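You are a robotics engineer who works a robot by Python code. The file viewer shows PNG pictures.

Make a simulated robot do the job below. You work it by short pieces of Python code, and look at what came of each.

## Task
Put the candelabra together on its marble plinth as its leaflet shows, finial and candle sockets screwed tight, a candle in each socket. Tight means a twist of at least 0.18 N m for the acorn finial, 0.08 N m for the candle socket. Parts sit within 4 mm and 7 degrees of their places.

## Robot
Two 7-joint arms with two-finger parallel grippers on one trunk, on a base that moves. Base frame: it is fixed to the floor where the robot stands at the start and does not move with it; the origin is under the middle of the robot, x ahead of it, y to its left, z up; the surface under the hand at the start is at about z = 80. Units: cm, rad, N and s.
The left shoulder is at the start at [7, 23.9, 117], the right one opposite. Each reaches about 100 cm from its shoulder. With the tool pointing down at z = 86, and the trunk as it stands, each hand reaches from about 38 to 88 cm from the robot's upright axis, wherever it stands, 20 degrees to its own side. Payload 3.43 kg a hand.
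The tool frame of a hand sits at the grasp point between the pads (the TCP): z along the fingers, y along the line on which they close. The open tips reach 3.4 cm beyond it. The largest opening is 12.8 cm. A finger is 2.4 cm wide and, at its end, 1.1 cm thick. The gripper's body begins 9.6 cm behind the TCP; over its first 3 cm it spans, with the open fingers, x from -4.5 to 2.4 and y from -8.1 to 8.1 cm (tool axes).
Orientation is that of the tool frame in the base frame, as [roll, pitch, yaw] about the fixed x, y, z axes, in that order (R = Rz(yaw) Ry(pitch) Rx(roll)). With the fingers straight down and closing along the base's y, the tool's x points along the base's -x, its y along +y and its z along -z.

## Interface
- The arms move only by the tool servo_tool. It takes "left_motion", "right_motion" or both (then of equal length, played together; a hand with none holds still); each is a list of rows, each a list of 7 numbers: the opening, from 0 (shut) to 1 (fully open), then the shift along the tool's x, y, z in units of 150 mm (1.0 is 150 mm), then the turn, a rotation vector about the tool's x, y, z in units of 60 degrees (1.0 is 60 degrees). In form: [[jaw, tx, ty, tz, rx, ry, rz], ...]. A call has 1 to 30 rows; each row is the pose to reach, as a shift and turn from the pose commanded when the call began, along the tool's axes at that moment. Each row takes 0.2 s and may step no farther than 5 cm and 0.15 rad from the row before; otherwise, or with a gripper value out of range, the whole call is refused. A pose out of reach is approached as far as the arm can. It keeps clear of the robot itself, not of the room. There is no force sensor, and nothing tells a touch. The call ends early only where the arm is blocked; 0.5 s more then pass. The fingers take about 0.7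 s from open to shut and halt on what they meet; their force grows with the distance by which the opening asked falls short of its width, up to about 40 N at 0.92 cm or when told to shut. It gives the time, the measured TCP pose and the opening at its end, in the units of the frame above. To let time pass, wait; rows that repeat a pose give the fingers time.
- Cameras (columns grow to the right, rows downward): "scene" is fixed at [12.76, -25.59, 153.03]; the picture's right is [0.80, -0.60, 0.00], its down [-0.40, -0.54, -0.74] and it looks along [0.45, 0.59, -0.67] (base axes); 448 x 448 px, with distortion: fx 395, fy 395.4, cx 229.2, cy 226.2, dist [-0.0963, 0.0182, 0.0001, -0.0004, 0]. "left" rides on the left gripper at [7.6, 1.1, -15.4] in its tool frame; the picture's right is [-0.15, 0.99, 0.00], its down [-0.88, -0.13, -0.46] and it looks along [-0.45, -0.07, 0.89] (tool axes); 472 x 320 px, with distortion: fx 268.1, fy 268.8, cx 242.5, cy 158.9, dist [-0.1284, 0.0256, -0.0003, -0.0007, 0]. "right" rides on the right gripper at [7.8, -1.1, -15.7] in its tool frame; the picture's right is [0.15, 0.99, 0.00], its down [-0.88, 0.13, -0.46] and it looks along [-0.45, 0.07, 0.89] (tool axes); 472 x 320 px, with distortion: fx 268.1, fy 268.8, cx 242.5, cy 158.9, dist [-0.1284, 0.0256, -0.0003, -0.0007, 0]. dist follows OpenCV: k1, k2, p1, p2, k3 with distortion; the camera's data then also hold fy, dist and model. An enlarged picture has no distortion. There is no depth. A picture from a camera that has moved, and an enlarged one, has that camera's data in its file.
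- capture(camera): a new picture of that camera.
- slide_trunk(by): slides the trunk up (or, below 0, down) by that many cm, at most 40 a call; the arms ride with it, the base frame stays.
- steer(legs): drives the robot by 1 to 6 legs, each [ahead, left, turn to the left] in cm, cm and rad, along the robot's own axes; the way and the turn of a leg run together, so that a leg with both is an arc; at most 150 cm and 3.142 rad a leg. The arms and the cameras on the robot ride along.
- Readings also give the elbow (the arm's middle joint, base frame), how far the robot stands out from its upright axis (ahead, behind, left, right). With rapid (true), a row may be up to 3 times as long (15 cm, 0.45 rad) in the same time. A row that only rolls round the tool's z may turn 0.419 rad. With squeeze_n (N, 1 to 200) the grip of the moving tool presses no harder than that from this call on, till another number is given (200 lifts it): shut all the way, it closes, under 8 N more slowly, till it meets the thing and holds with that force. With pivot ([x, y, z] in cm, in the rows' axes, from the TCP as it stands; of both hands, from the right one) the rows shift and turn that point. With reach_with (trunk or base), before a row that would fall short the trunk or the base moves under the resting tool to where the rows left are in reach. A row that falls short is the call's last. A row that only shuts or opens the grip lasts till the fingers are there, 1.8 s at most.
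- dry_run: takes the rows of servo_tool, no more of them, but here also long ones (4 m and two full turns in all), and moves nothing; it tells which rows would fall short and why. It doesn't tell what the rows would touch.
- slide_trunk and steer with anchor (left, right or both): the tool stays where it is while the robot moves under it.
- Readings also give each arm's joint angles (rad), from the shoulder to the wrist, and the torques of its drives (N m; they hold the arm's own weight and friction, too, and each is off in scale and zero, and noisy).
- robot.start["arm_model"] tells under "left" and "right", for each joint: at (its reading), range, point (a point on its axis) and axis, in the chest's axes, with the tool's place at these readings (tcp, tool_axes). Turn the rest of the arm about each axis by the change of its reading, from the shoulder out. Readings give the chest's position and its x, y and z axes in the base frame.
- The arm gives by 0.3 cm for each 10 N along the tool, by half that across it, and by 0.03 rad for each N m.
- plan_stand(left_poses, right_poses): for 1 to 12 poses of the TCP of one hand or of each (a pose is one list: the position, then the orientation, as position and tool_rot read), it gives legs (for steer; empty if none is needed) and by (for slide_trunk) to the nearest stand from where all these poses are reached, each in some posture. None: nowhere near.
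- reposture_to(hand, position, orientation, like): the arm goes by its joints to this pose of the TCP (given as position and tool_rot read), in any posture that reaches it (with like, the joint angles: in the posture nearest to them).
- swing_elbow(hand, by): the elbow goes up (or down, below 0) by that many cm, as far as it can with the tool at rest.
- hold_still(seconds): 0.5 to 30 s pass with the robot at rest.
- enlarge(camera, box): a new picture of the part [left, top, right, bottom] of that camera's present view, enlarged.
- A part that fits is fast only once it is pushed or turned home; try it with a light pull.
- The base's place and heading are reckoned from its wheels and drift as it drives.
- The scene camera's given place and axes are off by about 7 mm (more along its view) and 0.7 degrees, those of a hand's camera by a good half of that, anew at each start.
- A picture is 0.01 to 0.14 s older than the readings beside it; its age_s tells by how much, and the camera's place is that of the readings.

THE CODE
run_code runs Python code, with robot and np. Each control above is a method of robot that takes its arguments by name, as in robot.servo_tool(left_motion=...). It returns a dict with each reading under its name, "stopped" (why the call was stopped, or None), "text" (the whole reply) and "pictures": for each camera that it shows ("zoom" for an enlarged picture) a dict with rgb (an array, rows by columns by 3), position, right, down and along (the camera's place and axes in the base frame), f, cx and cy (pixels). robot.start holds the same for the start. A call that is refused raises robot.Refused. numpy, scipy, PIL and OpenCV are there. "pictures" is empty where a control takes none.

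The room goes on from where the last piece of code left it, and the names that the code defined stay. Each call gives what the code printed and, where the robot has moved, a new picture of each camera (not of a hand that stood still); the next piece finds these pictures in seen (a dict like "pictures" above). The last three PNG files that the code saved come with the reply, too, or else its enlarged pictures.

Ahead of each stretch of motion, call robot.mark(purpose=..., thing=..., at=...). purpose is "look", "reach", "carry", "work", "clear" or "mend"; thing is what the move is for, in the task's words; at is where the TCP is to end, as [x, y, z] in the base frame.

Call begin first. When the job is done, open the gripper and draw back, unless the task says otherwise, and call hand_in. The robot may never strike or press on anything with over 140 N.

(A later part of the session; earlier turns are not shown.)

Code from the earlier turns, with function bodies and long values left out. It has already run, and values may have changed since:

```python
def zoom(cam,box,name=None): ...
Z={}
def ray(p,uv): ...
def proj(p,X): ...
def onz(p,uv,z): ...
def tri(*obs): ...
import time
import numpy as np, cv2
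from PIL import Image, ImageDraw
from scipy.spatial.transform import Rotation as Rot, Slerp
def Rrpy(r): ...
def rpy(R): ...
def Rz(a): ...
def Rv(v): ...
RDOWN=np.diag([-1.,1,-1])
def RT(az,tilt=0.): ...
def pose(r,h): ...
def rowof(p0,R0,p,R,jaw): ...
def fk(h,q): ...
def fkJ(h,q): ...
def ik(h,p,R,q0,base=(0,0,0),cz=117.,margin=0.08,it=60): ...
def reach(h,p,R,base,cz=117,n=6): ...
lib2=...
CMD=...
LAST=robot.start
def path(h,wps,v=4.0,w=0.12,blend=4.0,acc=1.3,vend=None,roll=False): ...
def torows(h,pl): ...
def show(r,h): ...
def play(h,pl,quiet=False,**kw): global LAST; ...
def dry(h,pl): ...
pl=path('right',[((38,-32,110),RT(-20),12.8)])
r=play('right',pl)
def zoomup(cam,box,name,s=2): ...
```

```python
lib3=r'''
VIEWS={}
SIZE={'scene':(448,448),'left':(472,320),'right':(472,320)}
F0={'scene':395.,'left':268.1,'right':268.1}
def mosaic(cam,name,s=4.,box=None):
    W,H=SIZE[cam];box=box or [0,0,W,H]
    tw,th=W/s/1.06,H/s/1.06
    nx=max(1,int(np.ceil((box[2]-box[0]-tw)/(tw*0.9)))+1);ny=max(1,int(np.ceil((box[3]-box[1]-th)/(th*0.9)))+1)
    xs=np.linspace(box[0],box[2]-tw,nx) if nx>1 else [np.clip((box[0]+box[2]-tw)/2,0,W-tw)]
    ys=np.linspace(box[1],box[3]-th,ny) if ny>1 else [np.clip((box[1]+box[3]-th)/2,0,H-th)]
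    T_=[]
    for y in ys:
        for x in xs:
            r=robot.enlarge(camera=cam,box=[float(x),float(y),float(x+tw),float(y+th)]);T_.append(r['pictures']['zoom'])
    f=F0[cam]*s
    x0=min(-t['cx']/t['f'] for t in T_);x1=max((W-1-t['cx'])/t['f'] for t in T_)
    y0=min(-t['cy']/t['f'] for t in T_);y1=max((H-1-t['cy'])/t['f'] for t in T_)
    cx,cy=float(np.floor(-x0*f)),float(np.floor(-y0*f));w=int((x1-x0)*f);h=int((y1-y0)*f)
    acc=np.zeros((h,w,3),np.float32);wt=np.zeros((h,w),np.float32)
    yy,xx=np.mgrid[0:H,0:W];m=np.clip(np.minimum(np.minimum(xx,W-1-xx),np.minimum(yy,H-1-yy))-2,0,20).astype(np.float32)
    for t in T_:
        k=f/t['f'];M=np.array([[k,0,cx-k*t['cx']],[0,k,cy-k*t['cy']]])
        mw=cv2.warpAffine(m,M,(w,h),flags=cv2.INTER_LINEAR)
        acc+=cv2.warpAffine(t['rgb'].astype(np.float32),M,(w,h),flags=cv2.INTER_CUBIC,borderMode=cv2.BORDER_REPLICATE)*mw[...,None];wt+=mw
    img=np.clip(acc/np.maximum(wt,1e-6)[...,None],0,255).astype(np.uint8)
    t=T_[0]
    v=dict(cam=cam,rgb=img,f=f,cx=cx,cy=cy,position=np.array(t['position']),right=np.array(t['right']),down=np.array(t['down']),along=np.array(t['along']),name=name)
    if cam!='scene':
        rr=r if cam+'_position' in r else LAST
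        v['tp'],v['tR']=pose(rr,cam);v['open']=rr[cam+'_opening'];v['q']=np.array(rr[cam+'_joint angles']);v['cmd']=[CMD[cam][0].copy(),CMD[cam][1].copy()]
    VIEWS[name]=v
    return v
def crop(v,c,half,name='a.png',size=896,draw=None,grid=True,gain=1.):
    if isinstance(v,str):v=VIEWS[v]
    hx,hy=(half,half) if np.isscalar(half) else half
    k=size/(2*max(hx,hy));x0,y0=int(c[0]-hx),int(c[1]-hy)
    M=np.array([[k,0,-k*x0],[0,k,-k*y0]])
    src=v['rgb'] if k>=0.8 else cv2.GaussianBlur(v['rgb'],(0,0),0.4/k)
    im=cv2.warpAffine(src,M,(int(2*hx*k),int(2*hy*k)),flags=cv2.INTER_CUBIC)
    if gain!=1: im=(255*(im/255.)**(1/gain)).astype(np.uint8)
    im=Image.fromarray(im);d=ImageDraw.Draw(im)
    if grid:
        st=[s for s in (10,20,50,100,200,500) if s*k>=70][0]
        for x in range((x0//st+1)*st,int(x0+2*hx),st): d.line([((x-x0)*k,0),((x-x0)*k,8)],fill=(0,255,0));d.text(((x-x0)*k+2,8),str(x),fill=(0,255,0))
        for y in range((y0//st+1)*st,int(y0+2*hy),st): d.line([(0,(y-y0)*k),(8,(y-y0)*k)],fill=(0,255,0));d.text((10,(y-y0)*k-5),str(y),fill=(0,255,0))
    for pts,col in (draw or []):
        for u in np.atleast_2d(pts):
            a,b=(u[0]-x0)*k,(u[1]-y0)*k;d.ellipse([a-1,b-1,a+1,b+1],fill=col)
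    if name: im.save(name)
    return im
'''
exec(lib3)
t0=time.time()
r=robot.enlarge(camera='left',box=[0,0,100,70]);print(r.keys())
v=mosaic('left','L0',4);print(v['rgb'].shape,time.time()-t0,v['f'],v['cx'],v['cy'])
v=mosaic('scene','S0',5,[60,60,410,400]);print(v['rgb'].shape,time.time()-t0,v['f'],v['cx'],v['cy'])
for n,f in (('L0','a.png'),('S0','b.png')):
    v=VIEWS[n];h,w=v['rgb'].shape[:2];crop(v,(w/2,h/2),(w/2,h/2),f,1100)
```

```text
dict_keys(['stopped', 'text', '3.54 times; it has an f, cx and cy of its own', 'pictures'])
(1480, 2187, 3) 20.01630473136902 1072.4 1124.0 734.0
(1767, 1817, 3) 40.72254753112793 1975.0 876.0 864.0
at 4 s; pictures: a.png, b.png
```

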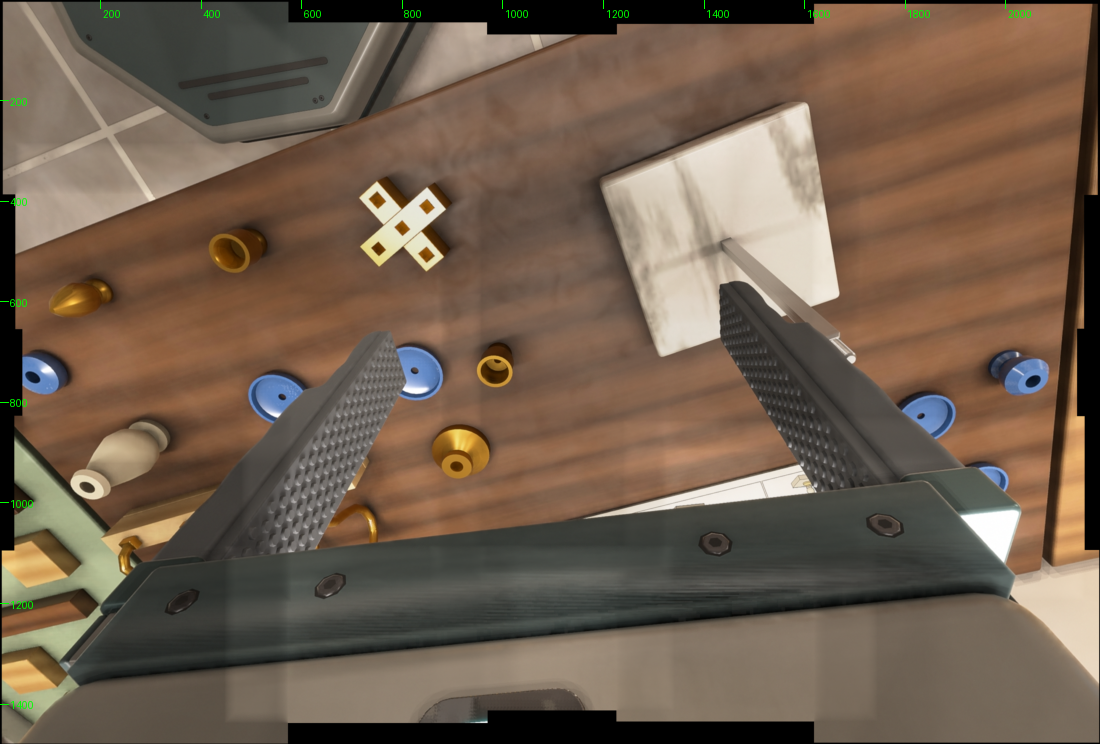

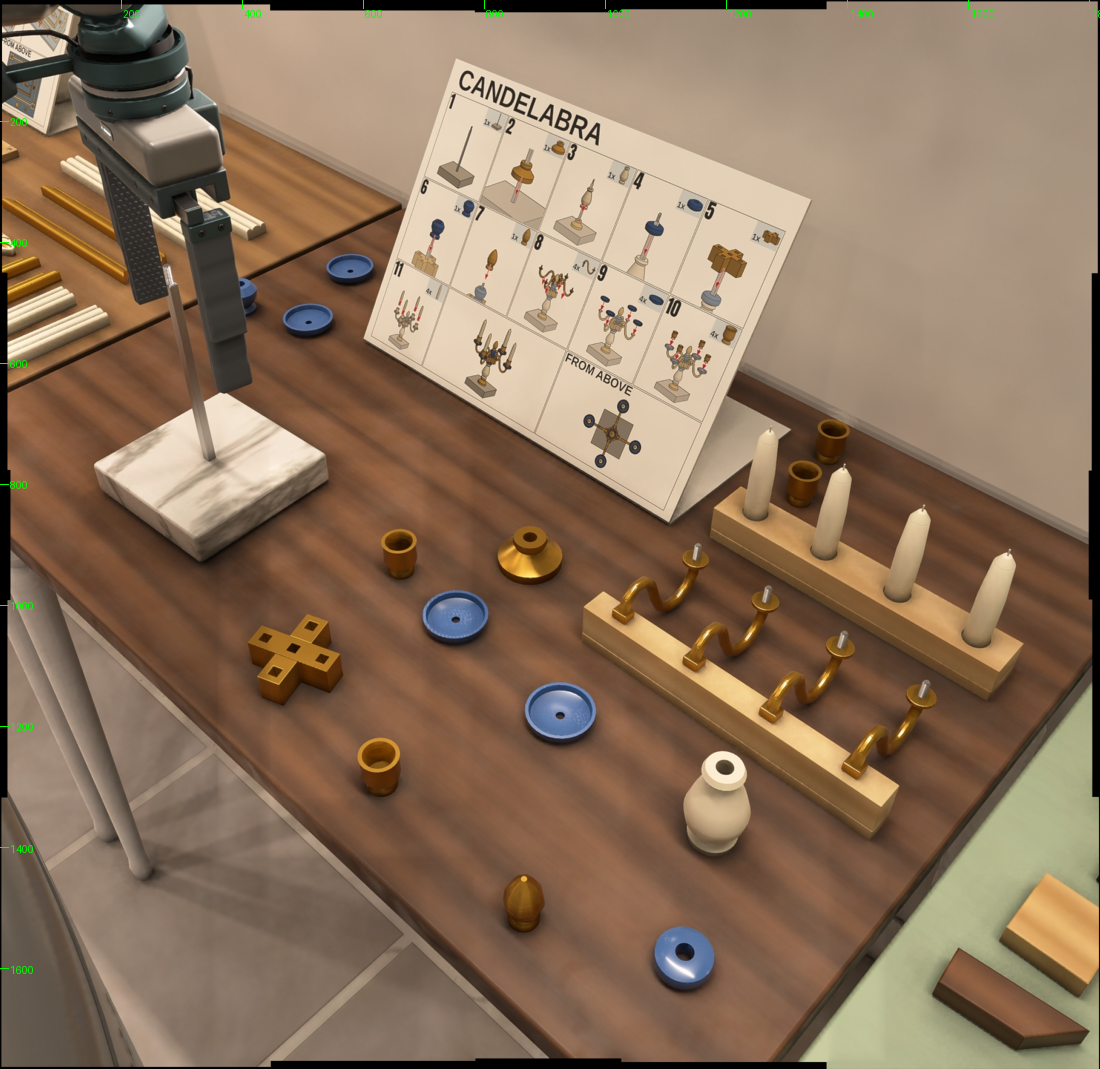

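```python
R30=RT(0,30)
pre=np.array([53.3,34.4,91.8])
pl=path('left',[(pre,R30,6.0)])
dry('left',pl)
dry('left',path('left',[(pre,R30,6.0),((56.8,34.4,85.7),R30,6),((52,40,105),R30,3),((39,58,112),R30,3),((39,58,91),R30,3)]))
robot.mark(purpose='reach',thing='brass foot',at=[56.8,34.4,85.7])
r=play('left',pl)
v=mosaic('left','L1',4,[0,0,472,250]);h,w=v['rgb'].shape[:2];crop(v,(w/2,h/2),(w/2,h/2),'a.png',1100)
```

```text
10 rows: every row is in reach
28 rows: every row is in reach
left t 7.4 pos [53.16 34.33 92.15] err [-0.14 -0.07  0.35] rot err [-0.001  0.008  0.004] open 5.94 stopped None
   q [-0.876, 2.119, 0.527, 2.367, 0.902, -0.918, 1.531] tau [16.03, 11.58, 8.29, -2.89, -0.67, -0.13, 0.0] elbow [27.09, 59.68, 130.28] chest [0.34, 0.1, 117.02]
at 7 s; pictures: scene, left, a.png
```

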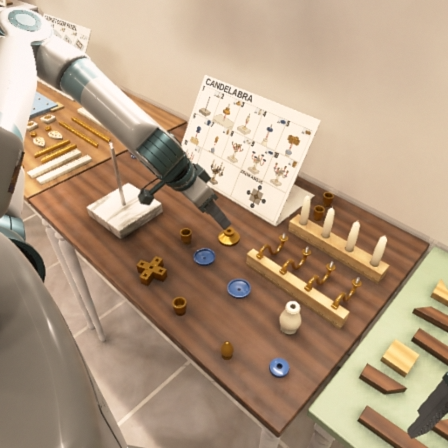

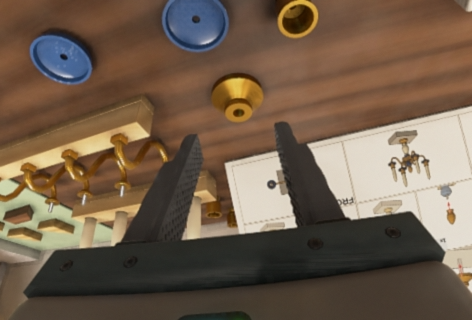

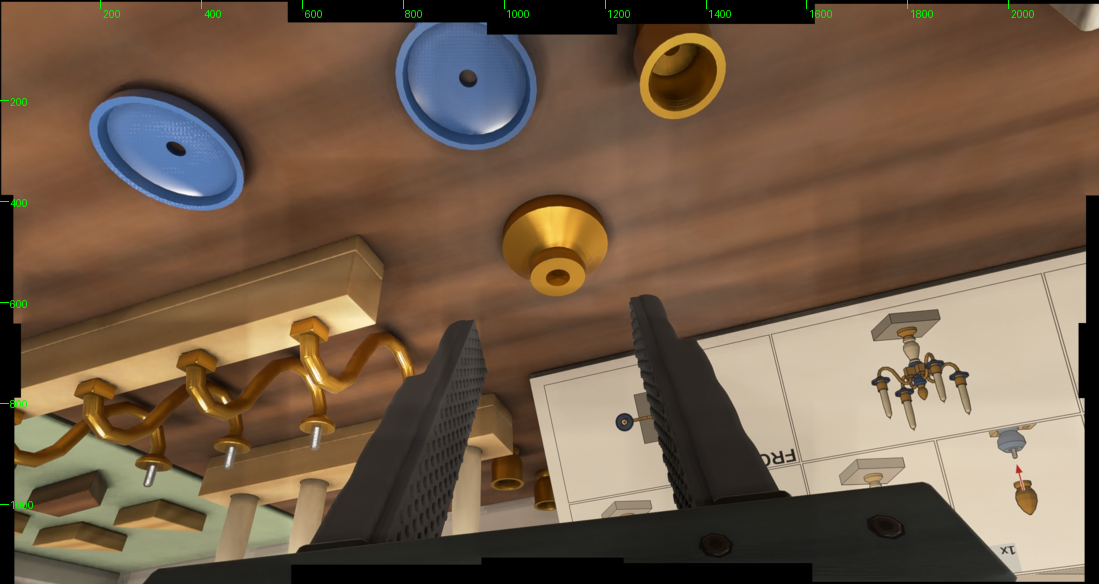

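```python
lib4=r'''
from scipy.ndimage import map_coordinates
PAR={'cal_left':np.zeros(6),'cal_scene':np.zeros(6),'cal_right':np.zeros(6)}
PRI={'cal_left':(np.zeros(6),np.array([.4,.4,.4,.007,.007,.007])),'cal_right':(np.zeros(6),np.array([.4,.4,.4,.007,.007,.007])),'cal_scene':(np.zeros(6),np.array([.7,.7,1.,.012,.012,.012]))}
OBS={}
def rod_(w): return cv2.Rodrigues(np.asarray(w,float))[0]
def toolof(v,P=None):
    P=P or PAR
    n=P.get('n_'+v['name'])
    if n is None: return v['tp'],v['tR']
    return v['tp']+n[:3],rod_(n[3:])@v['tR']
def camof(v,P=None):
    P=P or PAR
    if isinstance(v,str):v=VIEWS[v]
    c=P['cal_'+v['cam']]
    if v['cam']=='scene':
        R=np.stack([v['right'],v['down'],v['along']],1);p=v['position']
    else:
        tp,tR=toolof(v,P);mp,mR=MOUNT[v['cam']];p=tp+tR@mp;R=tR@mR
    return p+R@c[:3],R@rod_(c[3:])
def pj(v,X,P=None,cam=None):
    if isinstance(v,str):v=VIEWS[v]
    p,R=cam or camof(v,P);c=(np.atleast_2d(X)-p)@R
    return np.stack([v['f']*c[:,0]/c[:,2]+v['cx'],v['f']*c[:,1]/c[:,2]+v['cy']],1)
def vray(v,uv):
    if isinstance(v,str):v=VIEWS[v]
    p,R=camof(v);d=R@np.array([(uv[0]-v['cx'])/v['f'],(uv[1]-v['cy'])/v['f'],1]);return p,d/np.linalg.norm(d)
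def vz(v,uv,z):
    o,d=vray(v,uv);return o+d*(z-o[2])/d[2]
def vtri(*obs):
    A=np.zeros((3,3));b=np.zeros(3);rs=[]
    for v,uv in obs:
        o,d=vray(v,uv);M=np.eye(3)-np.outer(d,d);A+=M;b+=M@o;rs.append((o,M))
    X=np.linalg.solve(A,b)
    return X,np.array([np.linalg.norm(M@(X-o)) for o,M in rs])
def addnoise(n,sp=0.03,sr=0.0012):
    PAR.setdefault('n_'+n,np.zeros(6));PRI['n_'+n]=(np.zeros(6),np.array([sp]*3+[sr]*3))
def obs_pt(key,view,fn,deps,uv,sig=2.):
    OBS[key,view]=dict(view=view,fn=lambda P,t,v:np.array([fn(P,v)]*2),t=None,deps=deps,uv=np.array([uv,uv],float),n=np.eye(2),sig=sig)
def pt(name,view,uv,sig=2.):
    obs_pt(name+'_pt',view,lambda P,v:P[name][:3],[name],uv,sig)
def circ(name):
    return lambda P,t,v:P[name][:3]+P[name][3]*np.stack([np.cos(t),np.sin(t),0*t],1)
def edges(key,view,fn,deps,t,w=5,sig=1.0,thr=4.,pol=0,sm=1.0,minn=4):
    """fn(P,t,v)->3D points; finds subpixel edges along the normals. pol: +1 brighter along n, -1 darker"""
    v=VIEWS[view];t=np.asarray(t,float);u=pj(v,fn(PAR,t,v));u2=pj(v,fn(PAR,t+1e-3,v))
    tg=u2-u;tg/=np.linalg.norm(tg,axis=1)[:,None];n=np.stack([tg[:,1],-tg[:,0]],1)
    s=np.arange(-w-3,w+3.01,0.25);prof=0
    for o in (-1.5,0,1.5):
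        q=u[:,None]+s[None,:,None]*n[:,None]+o*tg[:,None]
        prof=prof+np.stack([map_coordinates(v['rgb'][...,c],[q[...,1],q[...,0]],order=1,output=float) for c in range(3)],-1)/3
    from scipy.ndimage import gaussian_filter1d
    g3=gaussian_filter1d(prof,sm*4,axis=1,order=1)*4
    g=np.linalg.norm(g3,axis=2)
    if pol: g=g*(pol*g3.sum(2)>0)
    ok=[];uv=[]
    for i in range(len(t)):
        if prof[i].sum(1).min()<1: continue
        pk=np.where((g[i,1:-1]>=g[i,:-2])&(g[i,1:-1]>g[i,2:])&(abs(s[1:-1])<=w)&(g[i,1:-1]>thr))[0]+1
        if not len(pk):continue
        k=pk[np.argmax(g[i,pk]*np.exp(-0.5*(s[pk]/(0.8*w))**2))]
        a,b,c=g[i,k-1:k+2];d=0.5*(a-c)/(a-2*b+c)*0.25
        ok.append(i);uv.append(u[i]+(s[k]+d)*n[i])
    if len(ok)<minn:
        OBS.pop((key,view),None);return None
    OBS[key,view]=dict(view=view,fn=fn,t=t[ok],deps=deps,uv=np.array(uv),n=n[ok],sig=sig)
    return OBS[key,view]
def ores(o,P,cam=None):
    v=VIEWS[o['view']]
    return ((pj(v,o['fn'](P,o['t'],v),P,cam)-o['uv'])*o['n']).sum(1)
def odeps(o):
    v=VIEWS[o['view']];return list(o['deps'])+['cal_'+v['cam'],'n_'+v['name']]
def solve(free=None,keys=None,it=8,verb=False):
    obs=[(k,o) for k,o in OBS.items() if keys is None or k in keys]
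    if free is None: free=[n for n in PAR if any(n in odeps(o) for k,o in obs)]
    obs=[(k,o) for k,o in obs if any(d in free for d in odeps(o))]
    idx={};N=0
    for n in free: idx[n]=slice(N,N+len(PAR[n]));N+=len(PAR[n])
    for _ in range(it):
        H=np.eye(N)*1e-3;g=np.zeros(N)
        for k,o in obs:
            r=ores(o,PAR);cols=[];ii=[]
            for n in dict.fromkeys(odeps(o)):
                if n in idx:
                    for j in range(len(PAR[n])):
                        old=PAR[n][j];PAR[n][j]=old+1e-5;cols.append((ores(o,PAR)-r)/1e-5);PAR[n][j]=old;ii.append(idx[n].start+j)
            J=np.array(cols).T;wt=1/o['sig']**2/(1+(r/(o['sig']*(1. if o['t'] is not None else 5.)))**2)
            H[np.ix_(ii,ii)]+=J.T@(J*wt[:,None]);g[ii]+=J.T@(r*wt)
        for n in free:
            if n in PRI:
                m,s=PRI[n];H[idx[n],idx[n]]+=np.diag(1/s**2);g[idx[n]]+=(PAR[n]-m)/s**2
        d=-np.linalg.solve(H,g)
        for n in free: PAR[n]=PAR[n]+d[idx[n]]
        if abs(d).max()<2e-4:break
    C=np.linalg.inv(H);sd=np.sqrt(np.diag(C))
    global SD
    SD={n:sd[idx[n]] for n in free}
    if verb:
        for n in free: print(n,np.round(PAR[n],4),'+-',np.round(SD[n],4))
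def report(keys=None):
    print('; '.join('%s/%s n%d %.2f'%(k[0],k[1],len(o['uv']),1.48*np.median(abs(ores(o,PAR)))) for k,o in OBS.items() if keys is None or k in keys))
def overlay(view,c,half,name='a.png',size=896,extra=None,gain=1.):
    v=VIEWS[view];dr=[]
    for k,o in OBS.items():
        if k[1]==view: dr+=[(o['uv'],(255,0,0)),(pj(v,o['fn'](PAR,o['t'],v)),(0,255,0))]
    if len(c)==3:c=pj(v,c)[0]
    return crop(v,c,half,name,size,dr+(extra or []),gain=gain)
def sheet(ims,name='a.png',n=None):
    n=n or len(ims);w=max(i.width for i in ims);h=max(i.height for i in ims)
    s=Image.new('RGB',(w*n,h*((len(ims)+n-1)//n)))
    for k,i in enumerate(ims):s.paste(i,(w*(k%n),h*(k//n)))
    s.save(name)
'''
exec(lib4)
MOUNT={}
for n in ('L0','L1'):
    v=VIEWS[n];R=np.stack([v['right'],v['down'],v['along']],1)
    print(v['tR'].T@(v['position']-v['tp']),Rot.from_matrix(v['tR'].T@R).as_rotvec()*1000,v['rgb'].shape)
def mount(ps):
    mp=np.mean([tR.T@(p['position']-tp) for p,tp,tR in ps],0)
    mR=Rot.from_matrix([tR.T@np.stack([p['right'],p['down'],p['along']],1) for p,tp,tR in ps]).mean().as_matrix()
    return mp,mR
MOUNT['left']=mount([(VIEWS[n],VIEWS[n]['tp'],VIEWS[n]['tR']) for n in ('L0','L1')])
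MOUNT['right']=mount([(robot.start['pictures']['right'],*pose(robot.start,'right'))])
pk={'L0':dict(foot=(457,466),pan2h=(414,371),pan1h=(282,397),sB=(495,371),sA=(229,253),hubc=(402,228),vase=(87,487),bead=(32,376),pan3h=(921,415),rodb=(725,243),c1=(807,102),c2=(600,182),c3=(660,356),c4=(839,295)),
'S0':dict(foot=(530,537),pan2h=(455,619),pan1h=(560,715),sB=(399,540),sA=(379,752),hubc=(293,648),vase=(724,767),bead=(684,951),pan3h=(308,321),d1=(696,560),d2=(765,602),d3=(840,647),c1=(95,466),c2=(199,535),c3=(327,457),c4=(224,393),lf=(668,520)),
'L1':dict(foot=(557,277),pan2h=(467,78),pan1h=(176,149),sB=(682,76),d1=(317,428),d2=(232,445),d3=(153,464),lf=(530,377))}
del pk['L0']['rodb']
for n in pk['S0']:
    ob=[(vn,np.array(pk[vn][n])*VIEWS[vn]['rgb'].shape[1]/1100) for vn in pk if n in pk[vn]]
    PAR[n]=vtri(*ob)[0]
    for vn,uv in ob: pt(n,vn,uv,5. if n[0] in 'cl' else 2.)
addnoise('L0');addnoise('L1')
solve(verb=True);report()
```

```text
[  7.65    1.116 -15.195] [-348.552 -405.118 1682.877] (1480, 2187, 3)
[  7.712   1.091 -15.379] [-349.06  -405.658 1683.22 ] (1159, 2181, 3)
cal_left [ 0.368 -0.102 -0.84  -0.013  0.005  0.006] +- [0.372 0.334 0.267 0.005 0.004 0.005]
cal_scene [ 2.09   0.559  0.847 -0.001 -0.011  0.007] +- [0.529 0.553 0.622 0.006 0.005 0.006]
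foot [59.148 34.27  82.651] +- [0.368 0.397 0.38 ]
pan2h [49.799 32.089 79.976] +- [0.36  0.394 0.402]
pan1h [50.675 18.957 79.96 ] +- [0.349 0.397 0.382]
sB [49.441 40.149 82.988] +- [0.354 0.403 0.39 ]
sA [36.442 22.129 82.971] +- [0.368 0.405 0.385]
hubc [36.71  35.457 82.101] +- [0.376 0.409 0.4  ]
vase [52.726  4.274 87.294] +- [0.363 0.402 0.364]
bead [44.538 -1.481 80.848] +- [0.38  0.432 0.433]
pan3h [61.605 78.497 80.591] +- [0.539 0.676 0.736]
d1 [64.117 19.523 87.113] +- [0.36  0.389 0.335]
d2 [65.52  13.387 86.722] +- [0.363 0.396 0.337]
d3 [66.933  7.112 86.523] +- [0.369 0.407 0.342]
c1 [32.541 65.21  83.27 ] +- [0.447 0.56  0.752]
c2 [35.702 50.767 83.263] +- [0.419 0.456 0.583]
c3 [50.458 54.151 82.558] +- [0.451 0.491 0.617]
c4 [47.077 68.643 82.952] +- [0.494 0.634 0.805]
lf [71.863 30.59  80.31 ] +- [0.552 0.434 0.494]
n_L0 [ 0.002 -0.002  0.001  0.001 -0.    -0.001] +- [0.03  0.03  0.03  0.001 0.001 0.001]
n_L1 [-0.005  0.004 -0.    -0.001 -0.     0.001] +- [0.03  0.03  0.03  0.001 0.001 0.001]
foot_pt/L0 n2 1.20; foot_pt/S0 n2 6.21; foot_pt/L1 n2 3.34; pan2h_pt/L0 n2 0.62; pan2h_pt/S0 n2 3.98; pan2h_pt/L1 n2 0.86; pan1h_pt/L0 n2 2.68; pan1h_pt/S0 n2 7.34; pan1h_pt/L1 n2 2.90; sB_pt/L0 n2 2.07; sB_pt/S0 n2 1.58; sB_pt/L1 n2 1.32; sA_pt/L0 n2 1.58; sA_pt/S0 n2 2.31; hubc_pt/L0 n2 0.08; hubc_pt/S0 n2 0.13; vase_pt/L0 n2 3.21; vase_pt/S0 n2 3.44; bead_pt/L0 n2 1.58; bead_pt/S0 n2 1.68; pan3h_pt/L0 n2 0.78; pan3h_pt/S0 n2 1.29; d1_pt/S0 n2 8.07; d1_pt/L1 n2 3.38; d2_pt/S0 n2 6.69; d2_pt/L1 n2 3.56; d3_pt/S0 n2 3.54; d3_pt/L1 n2 2.49; c1_pt/L0 n2 1.10; c1_pt/S0 n2 2.36; c2_pt/L0 n2 4.68; c2_pt/S0 n2 9.20; c3_pt/L0 n2 0.22; c3_pt/S0 n2 0.35; c4_pt/L0 n2 1.26; c4_pt/S0 n2 2.38; lf_pt/S0 n2 6.80; lf_pt/L1 n2 5.20
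at 7 s; pictures: none, as the robot has not moved
```

```python
r=robot.capture(camera='left');print(r['text']);print(r['pictures']['left']['position'],VIEWS['L1']['position'])
for h in ('left','right'):
    MOUNT[h]=mount([(robot.start['pictures'][h],*pose(robot.start,h))]);print(MOUNT[h][0],Rot.from_matrix(MOUNT[h][1]).as_rotvec()*1000)
def fixview(v):
    if v['cam']=='scene':return
    R=Rot.from_matrix(np.stack([v['right'],v['down'],v['along']],1)).as_matrix();mp,mR=MOUNT[v['cam']]
    v['tR']=R@mR.T;v['tp']=v['position']-v['tR']@mp
for n in ('L0','L1'):
    v=VIEWS[n];a=v['tp'].copy();fixview(v);print(n,a,v['tp'],v['cmd'][0],Rot.from_matrix(v['tR']@v['cmd'][1].T).as_rotvec())
solve(verb=False);report();print(PAR['cal_left'],PAR['cal_scene'])
ims=[]
for vn in ('L0','S0','L1'):
    for n in ('foot','pan2h','sB'):
        u=pj(vn,PAR[n])[0];ims.append(crop(vn,u,100,None,330,[(u,(0,255,0)),(OBS[n+'_pt',vn]['uv'][0],(255,0,0))]))
sheet(ims,'a.png',3)
```

```text
taken
[ 38.86  35.38 101.72] [ 38.86  35.38 101.72]
[  7.66    1.135 -15.345] [-351.234 -406.337 1683.199]
[  7.866  -1.091 -15.616] [-389.946 -338.01  1395.379]
L0 [ 37.12  47.46 107.72] [ 37.092  47.43  107.552] [ 37.08  47.52 107.53] [-0.001  0.004  0.001]
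L1 [53.16 34.33 92.15] [53.08  34.273 92.128] [53.3 34.4 91.8] [-0.002  0.009  0.003]
foot_pt/L0 n2 1.22; foot_pt/S0 n2 6.40; foot_pt/L1 n2 3.41; pan2h_pt/L0 n2 0.69; pan2h_pt/S0 n2 4.00; pan2h_pt/L1 n2 0.84; pan1h_pt/L0 n2 2.72; pan1h_pt/S0 n2 7.11; pan1h_pt/L1 n2 2.88; sB_pt/L0 n2 2.05; sB_pt/S0 n2 1.65; sB_pt/L1 n2 1.31; sA_pt/L0 n2 1.62; sA_pt/S0 n2 2.37; hubc_pt/L0 n2 0.05; hubc_pt/S0 n2 0.08; vase_pt/L0 n2 3.21; vase_pt/S0 n2 3.43; bead_pt/L0 n2 1.55; bead_pt/S0 n2 1.65; pan3h_pt/L0 n2 0.87; pan3h_pt/S0 n2 1.45; d1_pt/S0 n2 7.98; d1_pt/L1 n2 3.38; d2_pt/S0 n2 6.66; d2_pt/L1 n2 3.56; d3_pt/S0 n2 3.58; d3_pt/L1 n2 2.52; c1_pt/L0 n2 0.89; c1_pt/S0 n2 1.91; c2_pt/L0 n2 4.59; c2_pt/S0 n2 9.03; c3_pt/L0 n2 0.22; c3_pt/S0 n2 0.36; c4_pt/L0 n2 1.24; c4_pt/S0 n2 2.33; lf_pt/S0 n2 7.10; lf_pt/L1 n2 5.41
[ 0.333 -0.194 -0.871 -0.013  0.003  0.007] [ 2.019  0.586  0.952 -0.001 -0.012  0.009]
at 7 s; pictures: a.png
```

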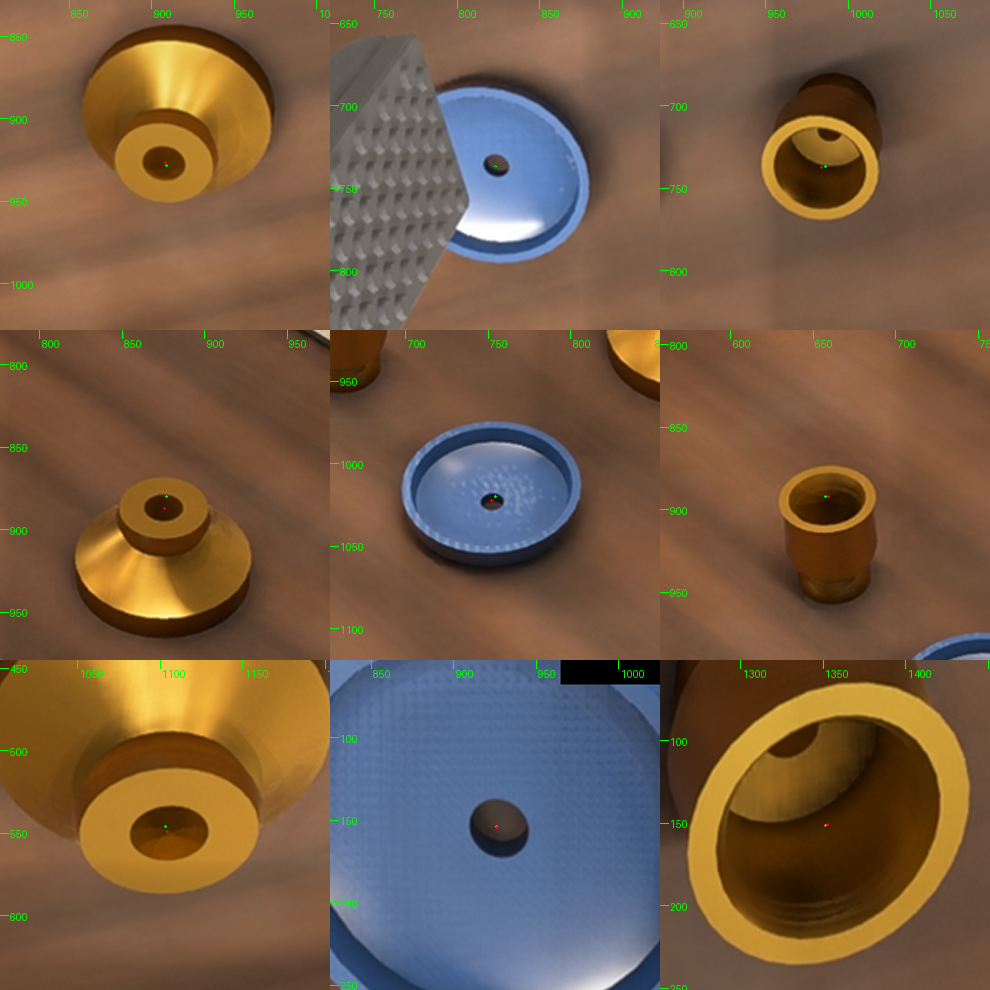

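```python
for n in ('L1',): addnoise(n,1.0,0.03)
solve();report();print(PAR['cal_left'],PAR['cal_scene'],PAR['n_L1'],PAR['n_L0'])
for k,o in OBS.items():
    if k[1]=='S0':print(k,o['uv'][0],ores(o,PAR))
print({k:v for k,v in VIEWS['S0'].items() if k!='rgb'})
```

```text
foot_pt/L0 n2 0.33; foot_pt/S0 n2 3.25; foot_pt/L1 n2 1.67; pan2h_pt/L0 n2 1.73; pan2h_pt/S0 n2 3.45; pan2h_pt/L1 n2 1.38; pan1h_pt/L0 n2 5.22; pan1h_pt/S0 n2 6.79; pan1h_pt/L1 n2 4.07; sB_pt/L0 n2 3.97; sB_pt/S0 n2 3.28; sB_pt/L1 n2 1.96; sA_pt/L0 n2 1.36; sA_pt/S0 n2 2.00; hubc_pt/L0 n2 0.44; hubc_pt/S0 n2 0.72; vase_pt/L0 n2 1.96; vase_pt/S0 n2 2.21; bead_pt/L0 n2 0.07; bead_pt/S0 n2 0.07; pan3h_pt/L0 n2 0.59; pan3h_pt/S0 n2 0.99; d1_pt/S0 n2 7.11; d1_pt/L1 n2 3.30; d2_pt/S0 n2 4.19; d2_pt/L1 n2 2.67; d3_pt/S0 n2 0.16; d3_pt/L1 n2 0.12; c1_pt/L0 n2 0.03; c1_pt/S0 n2 0.07; c2_pt/L0 n2 3.67; c2_pt/S0 n2 7.17; c3_pt/L0 n2 0.42; c3_pt/S0 n2 0.69; c4_pt/L0 n2 0.02; c4_pt/S0 n2 0.04; lf_pt/S0 n2 3.88; lf_pt/L1 n2 3.02
[ 0.105 -0.173 -0.42  -0.004 -0.008  0.005] [ 1.006  0.43   1.285 -0.008 -0.003 -0.003] [-0.457  0.484 -0.489 -0.054 -0.026 -0.011] [-0.001  0.     0.002 -0.    -0.    -0.   ]
('foot_pt', 'S0') [875.464 887.026] [ 1.029 -3.365]
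('pan2h_pt', 'S0') [ 751.577 1022.475] [ 1.951 -2.714]
('pan1h_pt', 'S0') [ 925.018 1181.05 ] [ 3.543 -5.628]
('sB_pt', 'S0') [659.075 891.982] [-2.46   1.967]
('sA_pt', 'S0') [ 626.039 1242.167] [-1.693  1.006]
('hubc_pt', 'S0') [ 483.983 1070.378] [ 0.624 -0.353]
('vase_pt', 'S0') [1195.916 1266.945] [ 1.414 -1.572]
('bead_pt', 'S0') [1129.844 1570.879] [-0.053  0.044]
('pan3h_pt', 'S0') [508.76  530.234] [-0.552  0.791]
('d1_pt', 'S0') [1149.665  925.018] [-1.466  8.142]
('d2_pt', 'S0') [1263.641  994.395] [-1.246  4.415]
('d3_pt', 'S0') [1387.527 1068.726] [ 0.059 -0.162]
('c1_pt', 'S0') [156.923 769.747] [-0.068  0.021]
('c2_pt', 'S0') [328.712 883.723] [-6.623  3.064]
('c3_pt', 'S0') [540.145 754.881] [ 0.475 -0.454]
('c4_pt', 'S0') [370.007 649.165] [-0.031  0.025]
('lf_pt', 'S0') [1103.415  858.945] [ 0.835 -4.411]
{'cam': 'scene', 'f': 1975.0, 'cx': 876.0, 'cy': 864.0, 'position': array([ 12.76, -25.59, 153.03]), 'right': array([ 0.798, -0.603,  0.   ]), 'down': array([-0.404, -0.535, -0.742]), 'along': array([ 0.447,  0.592, -0.67 ]), 'name': 'S0'}
at 7 s; pictures: none, as the robot has not moved
```

```python
ims=[]
for (k,vn),o in OBS.items():
    im=crop(vn,o['uv'][0],30,None,150,[(o['uv'][0],(255,0,0))],grid=False);ImageDraw.Draw(im).text((2,2),k+vn,fill=(0,255,0));ims.append(im)
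sheet(ims,'a.png',7)
addnoise('L1',0.07,0.002);addnoise('L0',0.07,0.002)
for pair in (('L0','L1'),('L0','S0'),('L1','S0')):
    for n in PAR:
        if n.startswith(('cal','n_')):PAR[n]=np.zeros(6)
    keys=[k for k in OBS if k[1] in pair and all((k[0],p) in OBS for p in pair)]
    solve(keys=keys,it=20);print(pair);report(keys);print(PAR['cal_left'],PAR['cal_scene'],PAR['n_L1'])
```

```text
('L0', 'L1')
foot_pt/L0 n2 1.54; foot_pt/L1 n2 0.84; pan2h_pt/L0 n2 0.31; pan2h_pt/L1 n2 0.12; pan1h_pt/L0 n2 0.23; pan1h_pt/L1 n2 0.08; sB_pt/L0 n2 0.28; sB_pt/L1 n2 0.10
[-0.038 -0.009 -0.57  -0.008 -0.005 -0.001] [0. 0. 0. 0. 0. 0.] [-0.025  0.021 -0.023  0.     0.     0.   ]
('L0', 'S0')
foot_pt/L0 n2 0.17; foot_pt/S0 n2 0.22; pan2h_pt/L0 n2 0.82; pan2h_pt/S0 n2 1.15; pan1h_pt/L0 n2 0.26; pan1h_pt/S0 n2 0.32; sB_pt/L0 n2 0.33; sB_pt/S0 n2 0.50; sA_pt/L0 n2 0.28; sA_pt/S0 n2 0.42; hubc_pt/L0 n2 1.12; hubc_pt/S0 n2 1.87; vase_pt/L0 n2 0.03; vase_pt/S0 n2 0.04; bead_pt/L0 n2 0.52; bead_pt/S0 n2 0.58; pan3h_pt/L0 n2 0.44; pan3h_pt/S0 n2 0.73; c1_pt/L0 n2 0.22; c1_pt/S0 n2 0.43; c2_pt/L0 n2 3.24; c2_pt/S0 n2 6.27; c3_pt/L0 n2 0.25; c3_pt/S0 n2 0.42; c4_pt/L0 n2 0.02; c4_pt/S0 n2 0.04
[ 0.041 -0.055 -0.125  0.001  0.001  0.004] [ 0.344  0.167  0.431 -0.011  0.005 -0.01 ] [0. 0. 0. 0. 0. 0.]
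('L1', 'S0')
foot_pt/S0 n2 8.15; foot_pt/L1 n2 2.88; pan2h_pt/S0 n2 0.98; pan2h_pt/L1 n2 0.30; pan1h_pt/S0 n2 5.70; pan1h_pt/L1 n2 1.84; sB_pt/S0 n2 4.53; sB_pt/L1 n2 1.23; d1_pt/S0 n2 3.92; d1_pt/L1 n2 2.36; d2_pt/S0 n2 2.82; d2_pt/L1 n2 1.89; d3_pt/S0 n2 0.16; d3_pt/L1 n2 0.12; lf_pt/S0 n2 6.94; lf_pt/L1 n2 5.31
[ 0.327  0.167 -0.316  0.001 -0.006 -0.007] [ 0.917  1.131  0.581 -0.004  0.014  0.001] [-0.004  0.01   0.01  -0.001  0.    -0.   ]
at 7 s; pictures: a.png
```

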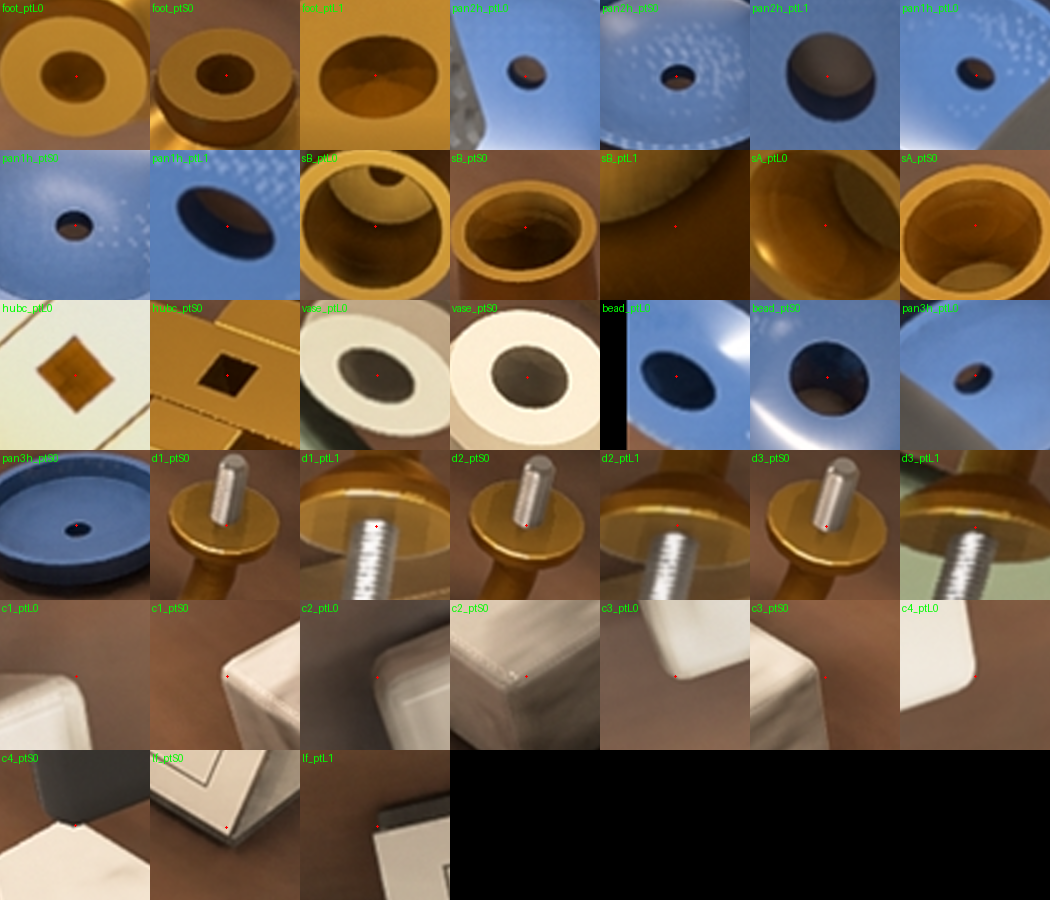

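```python
for k in list(OBS):
    if k[0][:2] in ('c1','c2','c3','c4','lf','d1','d2','d3'):del OBS[k]
for n in ('c1','c2','c3','c4','lf','d1','d2','d3'):del PAR[n]
for n,a,b in (('d2',(765,602),(317,428)),('d3',(840,647),(232,445)),('d4',(921,697),(153,464))):
    ob=[('S0',np.array(a)*1817/1100),('L1',np.array(b)*2181/1100)];PAR[n]=vtri(*ob)[0]
    for vn,uv in ob:pt(n,vn,uv,3.)
solve(it=20);report();print(PAR['cal_left'],PAR['cal_scene'])
for n in ('foot','pan2h','pan1h','pan3h','sA','sB','hubc','vase','bead','d2','d3','d4'):print(n,PAR[n])
TH=np.linspace(0,2*np.pi,36,endpoint=False)
def ring(c,sh,i):
    # circle on the axis PAR[c] (x,y,z0), shape PAR[sh][2i]=dz, [2i+1]=r
    return lambda P,t,v:P[c][:3]+np.stack([P[sh][2*i+1]*np.cos(t),P[sh][2*i+1]*np.sin(t),0*t+P[sh][2*i]],1)
def shape(n,vals,sd=0.2,fix0=True):
    PAR[n]=np.array(vals,float).ravel();s=np.full(len(PAR[n]),sd)
    if fix0:s[0]=1e-4
    PRI[n]=(PAR[n].copy(),s)
shape('footS',[(0,1.37),(0,0.58),(-2.1,2.75)])
shape('panS',[(0,0.36),(0.75,2.75),(0.75,2.5)])
shape('sockS',[(0,1.45),(0,1.15)])
shape('vaseS',[(0,0.58),(0,1.25)])
shape('beadS',[(0,0.58)])
ims=[]
for vn in ('L0','S0','L1'):
    for n,s in (('foot','footS'),('pan2h','panS'),('sB','sockS')):
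        u=pj(vn,PAR[n])[0];ims.append(crop(vn,u,160 if vn=='L1' else 80,None,330,[(pj(vn,ring(n,s,i)(PAR,TH,None)),(0,255,0)) for i in range(len(PAR[s])//2)]))
sheet(ims,'a.png',3)
```

```text
foot_pt/L0 n2 1.25; foot_pt/S0 n2 0.55; foot_pt/L1 n2 0.81; pan2h_pt/L0 n2 0.81; pan2h_pt/S0 n2 1.26; pan2h_pt/L1 n2 0.22; pan1h_pt/L0 n2 0.12; pan1h_pt/S0 n2 0.85; pan1h_pt/L1 n2 0.31; sB_pt/L0 n2 0.08; sB_pt/S0 n2 1.25; sB_pt/L1 n2 0.38; sA_pt/L0 n2 0.74; sA_pt/S0 n2 1.12; hubc_pt/L0 n2 0.82; hubc_pt/S0 n2 1.37; vase_pt/L0 n2 0.25; vase_pt/S0 n2 0.29; bead_pt/L0 n2 0.66; bead_pt/S0 n2 0.73; pan3h_pt/L0 n2 0.80; pan3h_pt/S0 n2 1.35; d2_pt/S0 n2 1.76; d2_pt/L1 n2 1.31; d3_pt/S0 n2 1.21; d3_pt/L1 n2 0.95; d4_pt/S0 n2 0.30; d4_pt/L1 n2 0.25
[-0.103 -0.093 -0.724 -0.008 -0.003  0.002] [ 0.165 -0.168  0.492 -0.008  0.006 -0.014]
foot [58.519 33.663 82.984]
pan2h [49.31  31.538 80.442]
pan1h [50.198 18.609 80.394]
pan3h [60.905 77.317 80.572]
sA [36.146 21.675 83.479]
sB [48.962 39.419 83.412]
hubc [36.394 34.806 82.439]
vase [52.378  4.232 87.986]
bead [44.318 -1.681 81.575]
d2 [68.521 15.75  84.096]
d3 [69.706  8.895 83.977]
d4 [70.905  1.989 84.007]
at 7 s; pictures: a.png
```

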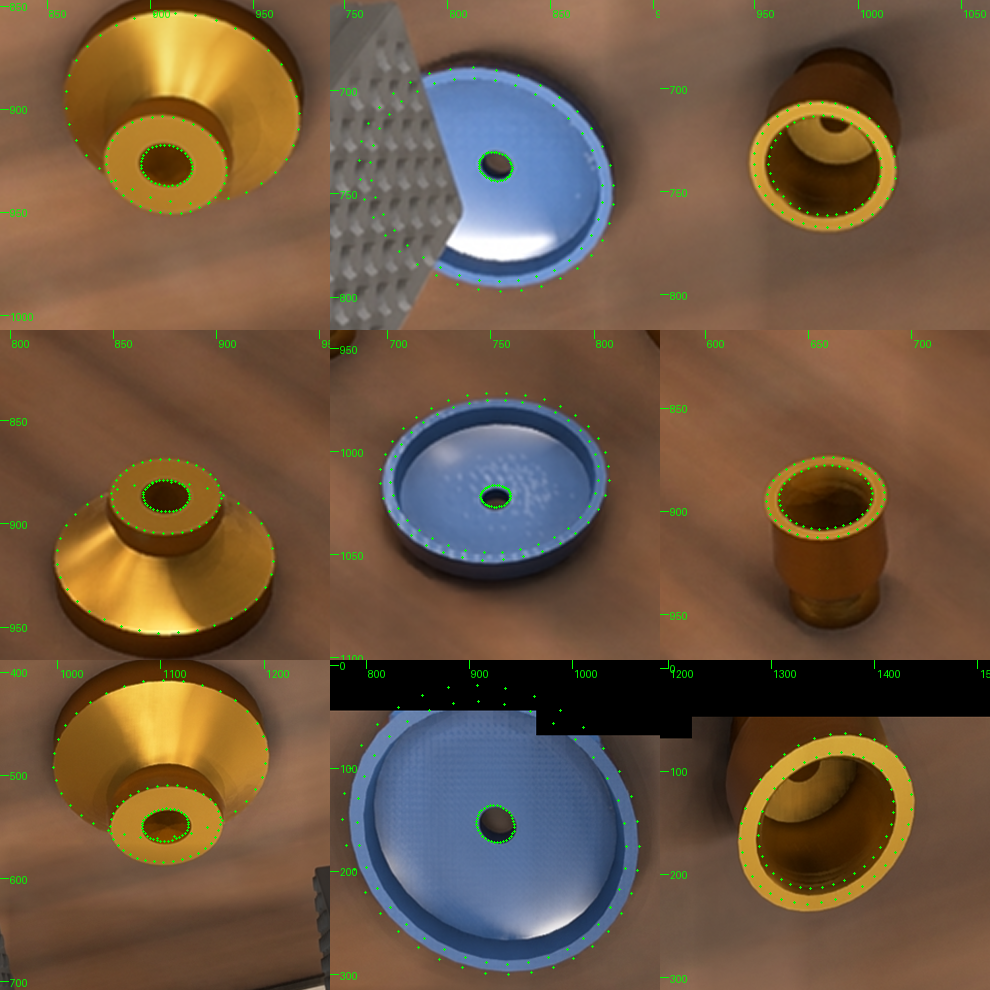

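```python
shape('panS',[(0,0.35),(0.55,2.72),(0.55,2.47)])
def facing(view,c,lim=80,n=20,back=False):
    p,_=camof(view);a=np.arctan2(p[1]-c[1],p[0]-c[0])+(np.pi if back else 0)
    return a+np.radians(np.linspace(-lim,lim,n))
def fitring(c,sh,i,view,t=None,w=4,**kw):
    return edges('%s.%d'%(c,i),view,ring(c,sh,i),[c,sh],TH if t is None else t,w=w,**kw)
for k in list(OBS):
    if k[0] in ('foot_pt','pan2h_pt','pan1h_pt','sA_pt','sB_pt','vase_pt','bead_pt','pan3h_pt'):del OBS[k]
for w in (5,3):
    for vn in ('L0','S0','L1'):
        fitring('foot','footS',0,vn,w=w);fitring('foot','footS',1,vn,w=w);fitring('foot','footS',2,vn,facing(vn,PAR['foot'],100),w=w)
        for c in ('pan1h','pan2h')+(('pan3h',) if vn!='L1' else ()):
            fitring(c,'panS',0,vn,w=w)
            if vn!='L0':
                fitring(c,'panS',1,vn,w=min(w,3) if vn=='S0' else w,pol=0);fitring(c,'panS',2,vn,facing(vn,PAR[c],70,back=True),w=min(w,3) if vn=='S0' else w)
        for c in ('sB',)+(('sA',) if vn!='L1' else ()):
            fitring(c,'sockS',0,vn,w=3);fitring(c,'sockS',1,vn,w=3)
        if vn!='L1':
            fitring('vase','vaseS',0,vn,w=w);fitring('bead','beadS',0,vn,w=w)
    solve()
solve(verb=True);report()
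ims=[]
for vn in ('L0','L1'):
    v=VIEWS[vn];tp,tR=toolof(v)
    for s in (-1,1):
        o=v['open']/2
        X=np.array([[x,s*(o+d),z] for x in (-1.2,1.2) for d in (0,1.1) for z in np.arange(3.4,0,-0.5)])
        u=pj(v,X@tR.T+tp);ims.append(crop(v,u[14],130,None,480,[(u,(0,255,0))],gain=1.5))
sheet(ims,'a.png',2)
```

```text
cal_left [-0.132 -0.14  -1.047 -0.002 -0.002  0.002] +- [0.357 0.295 0.207 0.003 0.003 0.003]
cal_scene [ 0.282 -0.243  0.63  -0.009  0.002 -0.01 ] +- [0.342 0.342 0.471 0.002 0.003 0.003]
foot [58.073 33.729 83.089] +- [0.213 0.382 0.334]
pan2h [48.906 31.605 80.503] +- [0.229 0.373 0.346]
pan1h [49.743 18.699 80.516] +- [0.228 0.372 0.347]
sB [48.569 39.436 83.578] +- [0.231 0.379 0.331]
sA [35.757 21.677 83.572] +- [0.261 0.366 0.335]
hubc [36.029 34.86  82.641] +- [0.274 0.373 0.359]
vase [52.019  4.322 88.091] +- [0.232 0.387 0.317]
bead [43.98  -1.562 81.72 ] +- [0.254 0.399 0.35 ]
pan3h [60.656 77.51  80.499] +- [0.268 0.507 0.383]
n_L0 [ 0.038 -0.026  0.04   0.    -0.001  0.   ] +- [0.067 0.063 0.068 0.002 0.002 0.002]
n_L1 [-0.043  0.025 -0.04  -0.     0.001 -0.   ] +- [0.067 0.063 0.068 0.002 0.002 0.002]
d2 [68.085 15.855 84.088] +- [0.268 0.399 0.353]
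d3 [69.264  9.022 83.963] +- [0.27  0.405 0.352]
d4 [70.458  2.141 83.984] +- [0.277 0.414 0.351]
footS [-0.     1.389  0.003  0.603 -2.095  2.776] +- [0.    0.009 0.009 0.005 0.019 0.017]
panS [-0.     0.344  0.696  2.68   0.684  2.43 ] +- [0.    0.003 0.008 0.015 0.018 0.018]
sockS [-0.     1.49   0.002  1.181] +- [0.    0.009 0.008 0.007]
vaseS [-0.     0.596  0.     1.25 ] +- [0.    0.006 0.2   0.2  ]
beadS [-0.     0.599] +- [0.    0.006]
hubc_pt/L0 n2 0.31; hubc_pt/S0 n2 0.51; d2_pt/S0 n2 1.67; d2_pt/L1 n2 1.24; d3_pt/S0 n2 1.14; d3_pt/L1 n2 0.89; d4_pt/S0 n2 0.06; d4_pt/L1 n2 0.05; foot.0/L0 n36 0.09; foot.1/L0 n36 0.16; foot.2/L0 n20 0.10; pan1h.0/L0 n36 0.31; pan2h.0/L0 n36 0.20; pan3h.0/L0 n36 0.42; sB.0/L0 n36 0.15; sB.1/L0 n36 0.20; sA.0/L0 n36 0.08; sA.1/L0 n35 0.19; vase.0/L0 n36 0.11; bead.0/L0 n36 0.19; foot.0/S0 n36 0.07; foot.1/S0 n36 0.19; foot.2/S0 n20 0.08; pan1h.0/S0 n36 0.18; pan1h.1/S0 n36 0.10; pan1h.2/S0 n20 0.08; pan2h.0/S0 n36 0.25; pan2h.1/S0 n36 0.11; pan2h.2/S0 n20 0.11; pan3h.0/S0 n36 0.54; pan3h.1/S0 n36 0.19; pan3h.2/S0 n20 0.21; sB.0/S0 n36 0.05; sB.1/S0 n36 0.23; sA.0/S0 n36 0.08; sA.1/S0 n36 0.10; vase.0/S0 n36 0.10; bead.0/S0 n36 0.14; foot.0/L1 n36 0.06; foot.1/L1 n36 0.17; foot.2/L1 n20 0.14; pan1h.0/L1 n36 0.15; pan1h.1/L1 n36 0.17; pan1h.2/L1 n20 0.16; pan2h.0/L1 n36 0.47; pan2h.1/L1 n28 0.25; pan2h.2/L1 n20 0.11; sB.0/L1 n36 0.15; sB.1/L1 n36 0.24
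at 7 s; pictures: a.png
```

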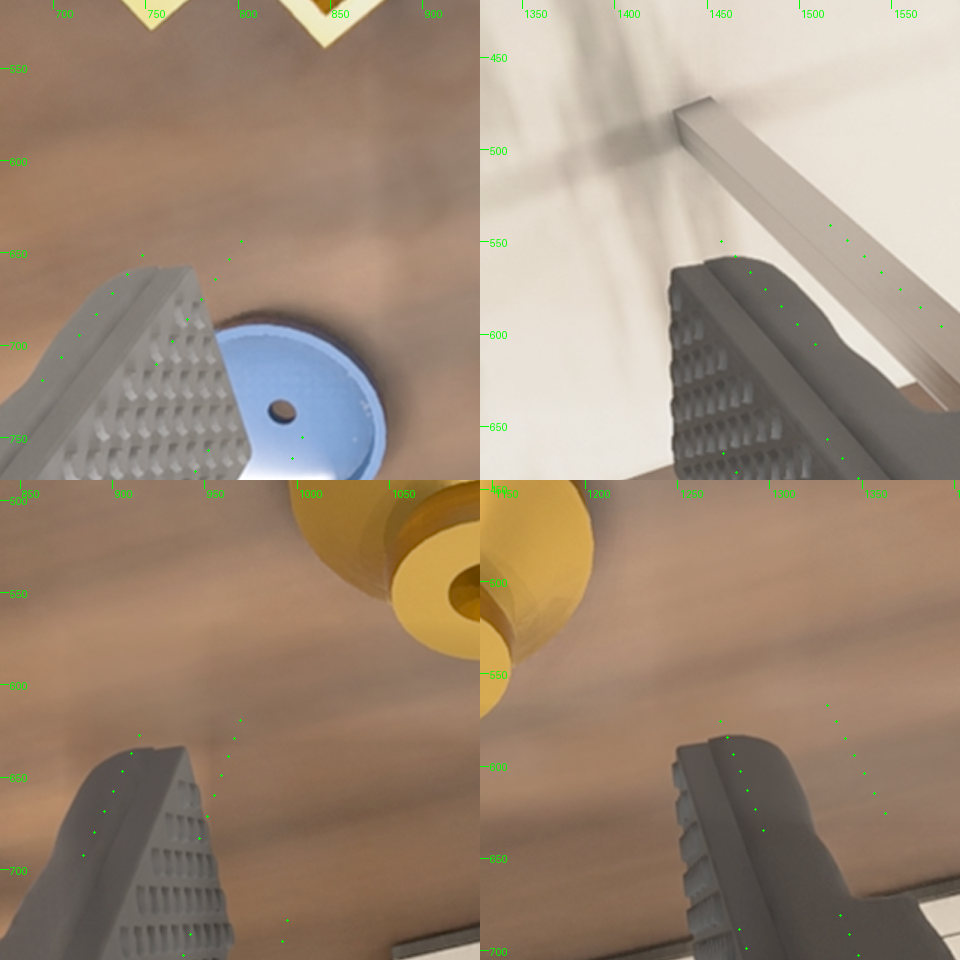

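```python
PAR['tip']=np.array([1.15,0.05,3.4]);PRI['tip']=(PAR['tip'].copy(),np.array([0.08,0.1,0.05]))
def tipfn(s):
    def f(P,v):
        tp,tR=toolof(v,P);return tp+tR@np.array([P['tip'][0],s*(v['open']/2+P['tip'][1]),P['tip'][2]])
    return f
for vn,a,b in (('L0',(774.8,657.8),(1431.2,564.8)),('L1',(939.4,633.8),(1250.4,589.3))):
    obs_pt('tip-',vn,tipfn(-1),['tip'],a,1.);obs_pt('tip+',vn,tipfn(1),['tip'],b,1.)
PRI['cal_left'][1][2]=0.7
solve(verb=True);report([k for k in OBS if k[0].startswith('tip')])
ims=[]
for vn in ('L0','L1'):
    v=VIEWS[vn];tp,tR=toolof(v)
    for s in (-1,1):
        o=v['open']/2+PAR['tip'][1]
        X=np.array([[x*PAR['tip'][0],s*(o+d),z] for x in (-1,1) for d in (0,1.1) for z in np.arange(3.4,-4,-0.5)])
        u=pj(v,X@tR.T+tp);ims.append(crop(v,u[34],200,None,480,[(u,(0,255,0))],gain=1.5))
sheet(ims,'a.png',2)
crop('L1',pj('L1',PAR['foot']-[0,0,1])[0],130,'b.png',780,gain=1.3)
```

```text
cal_left [ 0.378 -0.314 -1.346 -0.001 -0.001  0.001] +- [0.051 0.087 0.111 0.002 0.002 0.002]
cal_scene [-0.042 -0.476  0.566 -0.009  0.    -0.01 ] +- [0.252 0.213 0.316 0.002 0.002 0.002]
foot [57.883 34.297 83.08 ] +- [0.136 0.069 0.154]
pan2h [48.687 32.156 80.493] +- [0.121 0.069 0.163]
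pan1h [49.542 19.209 80.499] +- [0.13  0.106 0.164]
sB [48.342 40.011 83.582] +- [0.117 0.056 0.154]
sA [35.511 22.176 83.581] +- [0.117 0.098 0.163]
hubc [35.766 35.402 82.653] +- [0.127 0.092 0.205]
vase [51.851  4.785 88.087] +- [0.144 0.155 0.149]
bead [43.786 -1.125 81.703] +- [0.146 0.177 0.172]
pan3h [60.419 78.228 80.503] +- [0.182 0.182 0.215]
n_L0 [-0.001 -0.023  0.023 -0.    -0.     0.   ] +- [0.06  0.061 0.065 0.002 0.002 0.001]
n_L1 [-0.002  0.019 -0.025  0.     0.    -0.001] +- [0.06  0.06  0.065 0.001 0.002 0.002]
d2 [67.947 16.377 84.067] +- [0.225 0.156 0.199]
d3 [69.138  9.523 83.938] +- [0.223 0.176 0.196]
d4 [70.343  2.622 83.955] +- [0.225 0.197 0.195]
footS [-0.     1.393  0.003  0.604 -2.101  2.785] +- [0.    0.007 0.009 0.005 0.017 0.013]
panS [-0.     0.345  0.699  2.688  0.685  2.438] +- [0.    0.003 0.007 0.011 0.018 0.015]
sockS [-0.     1.494  0.002  1.185] +- [0.    0.006 0.008 0.005]
vaseS [0.    0.598 0.    1.25 ] +- [0.    0.006 0.2   0.2  ]
beadS [0.    0.601] +- [0.    0.006]
tip [1.153 0.117 3.403] +- [0.077 0.025 0.049]
tip-/L0 n2 0.09; tip+/L0 n2 0.48; tip-/L1 n2 0.12; tip+/L1 n2 0.51
at 7 s; pictures: a.png, b.png
```

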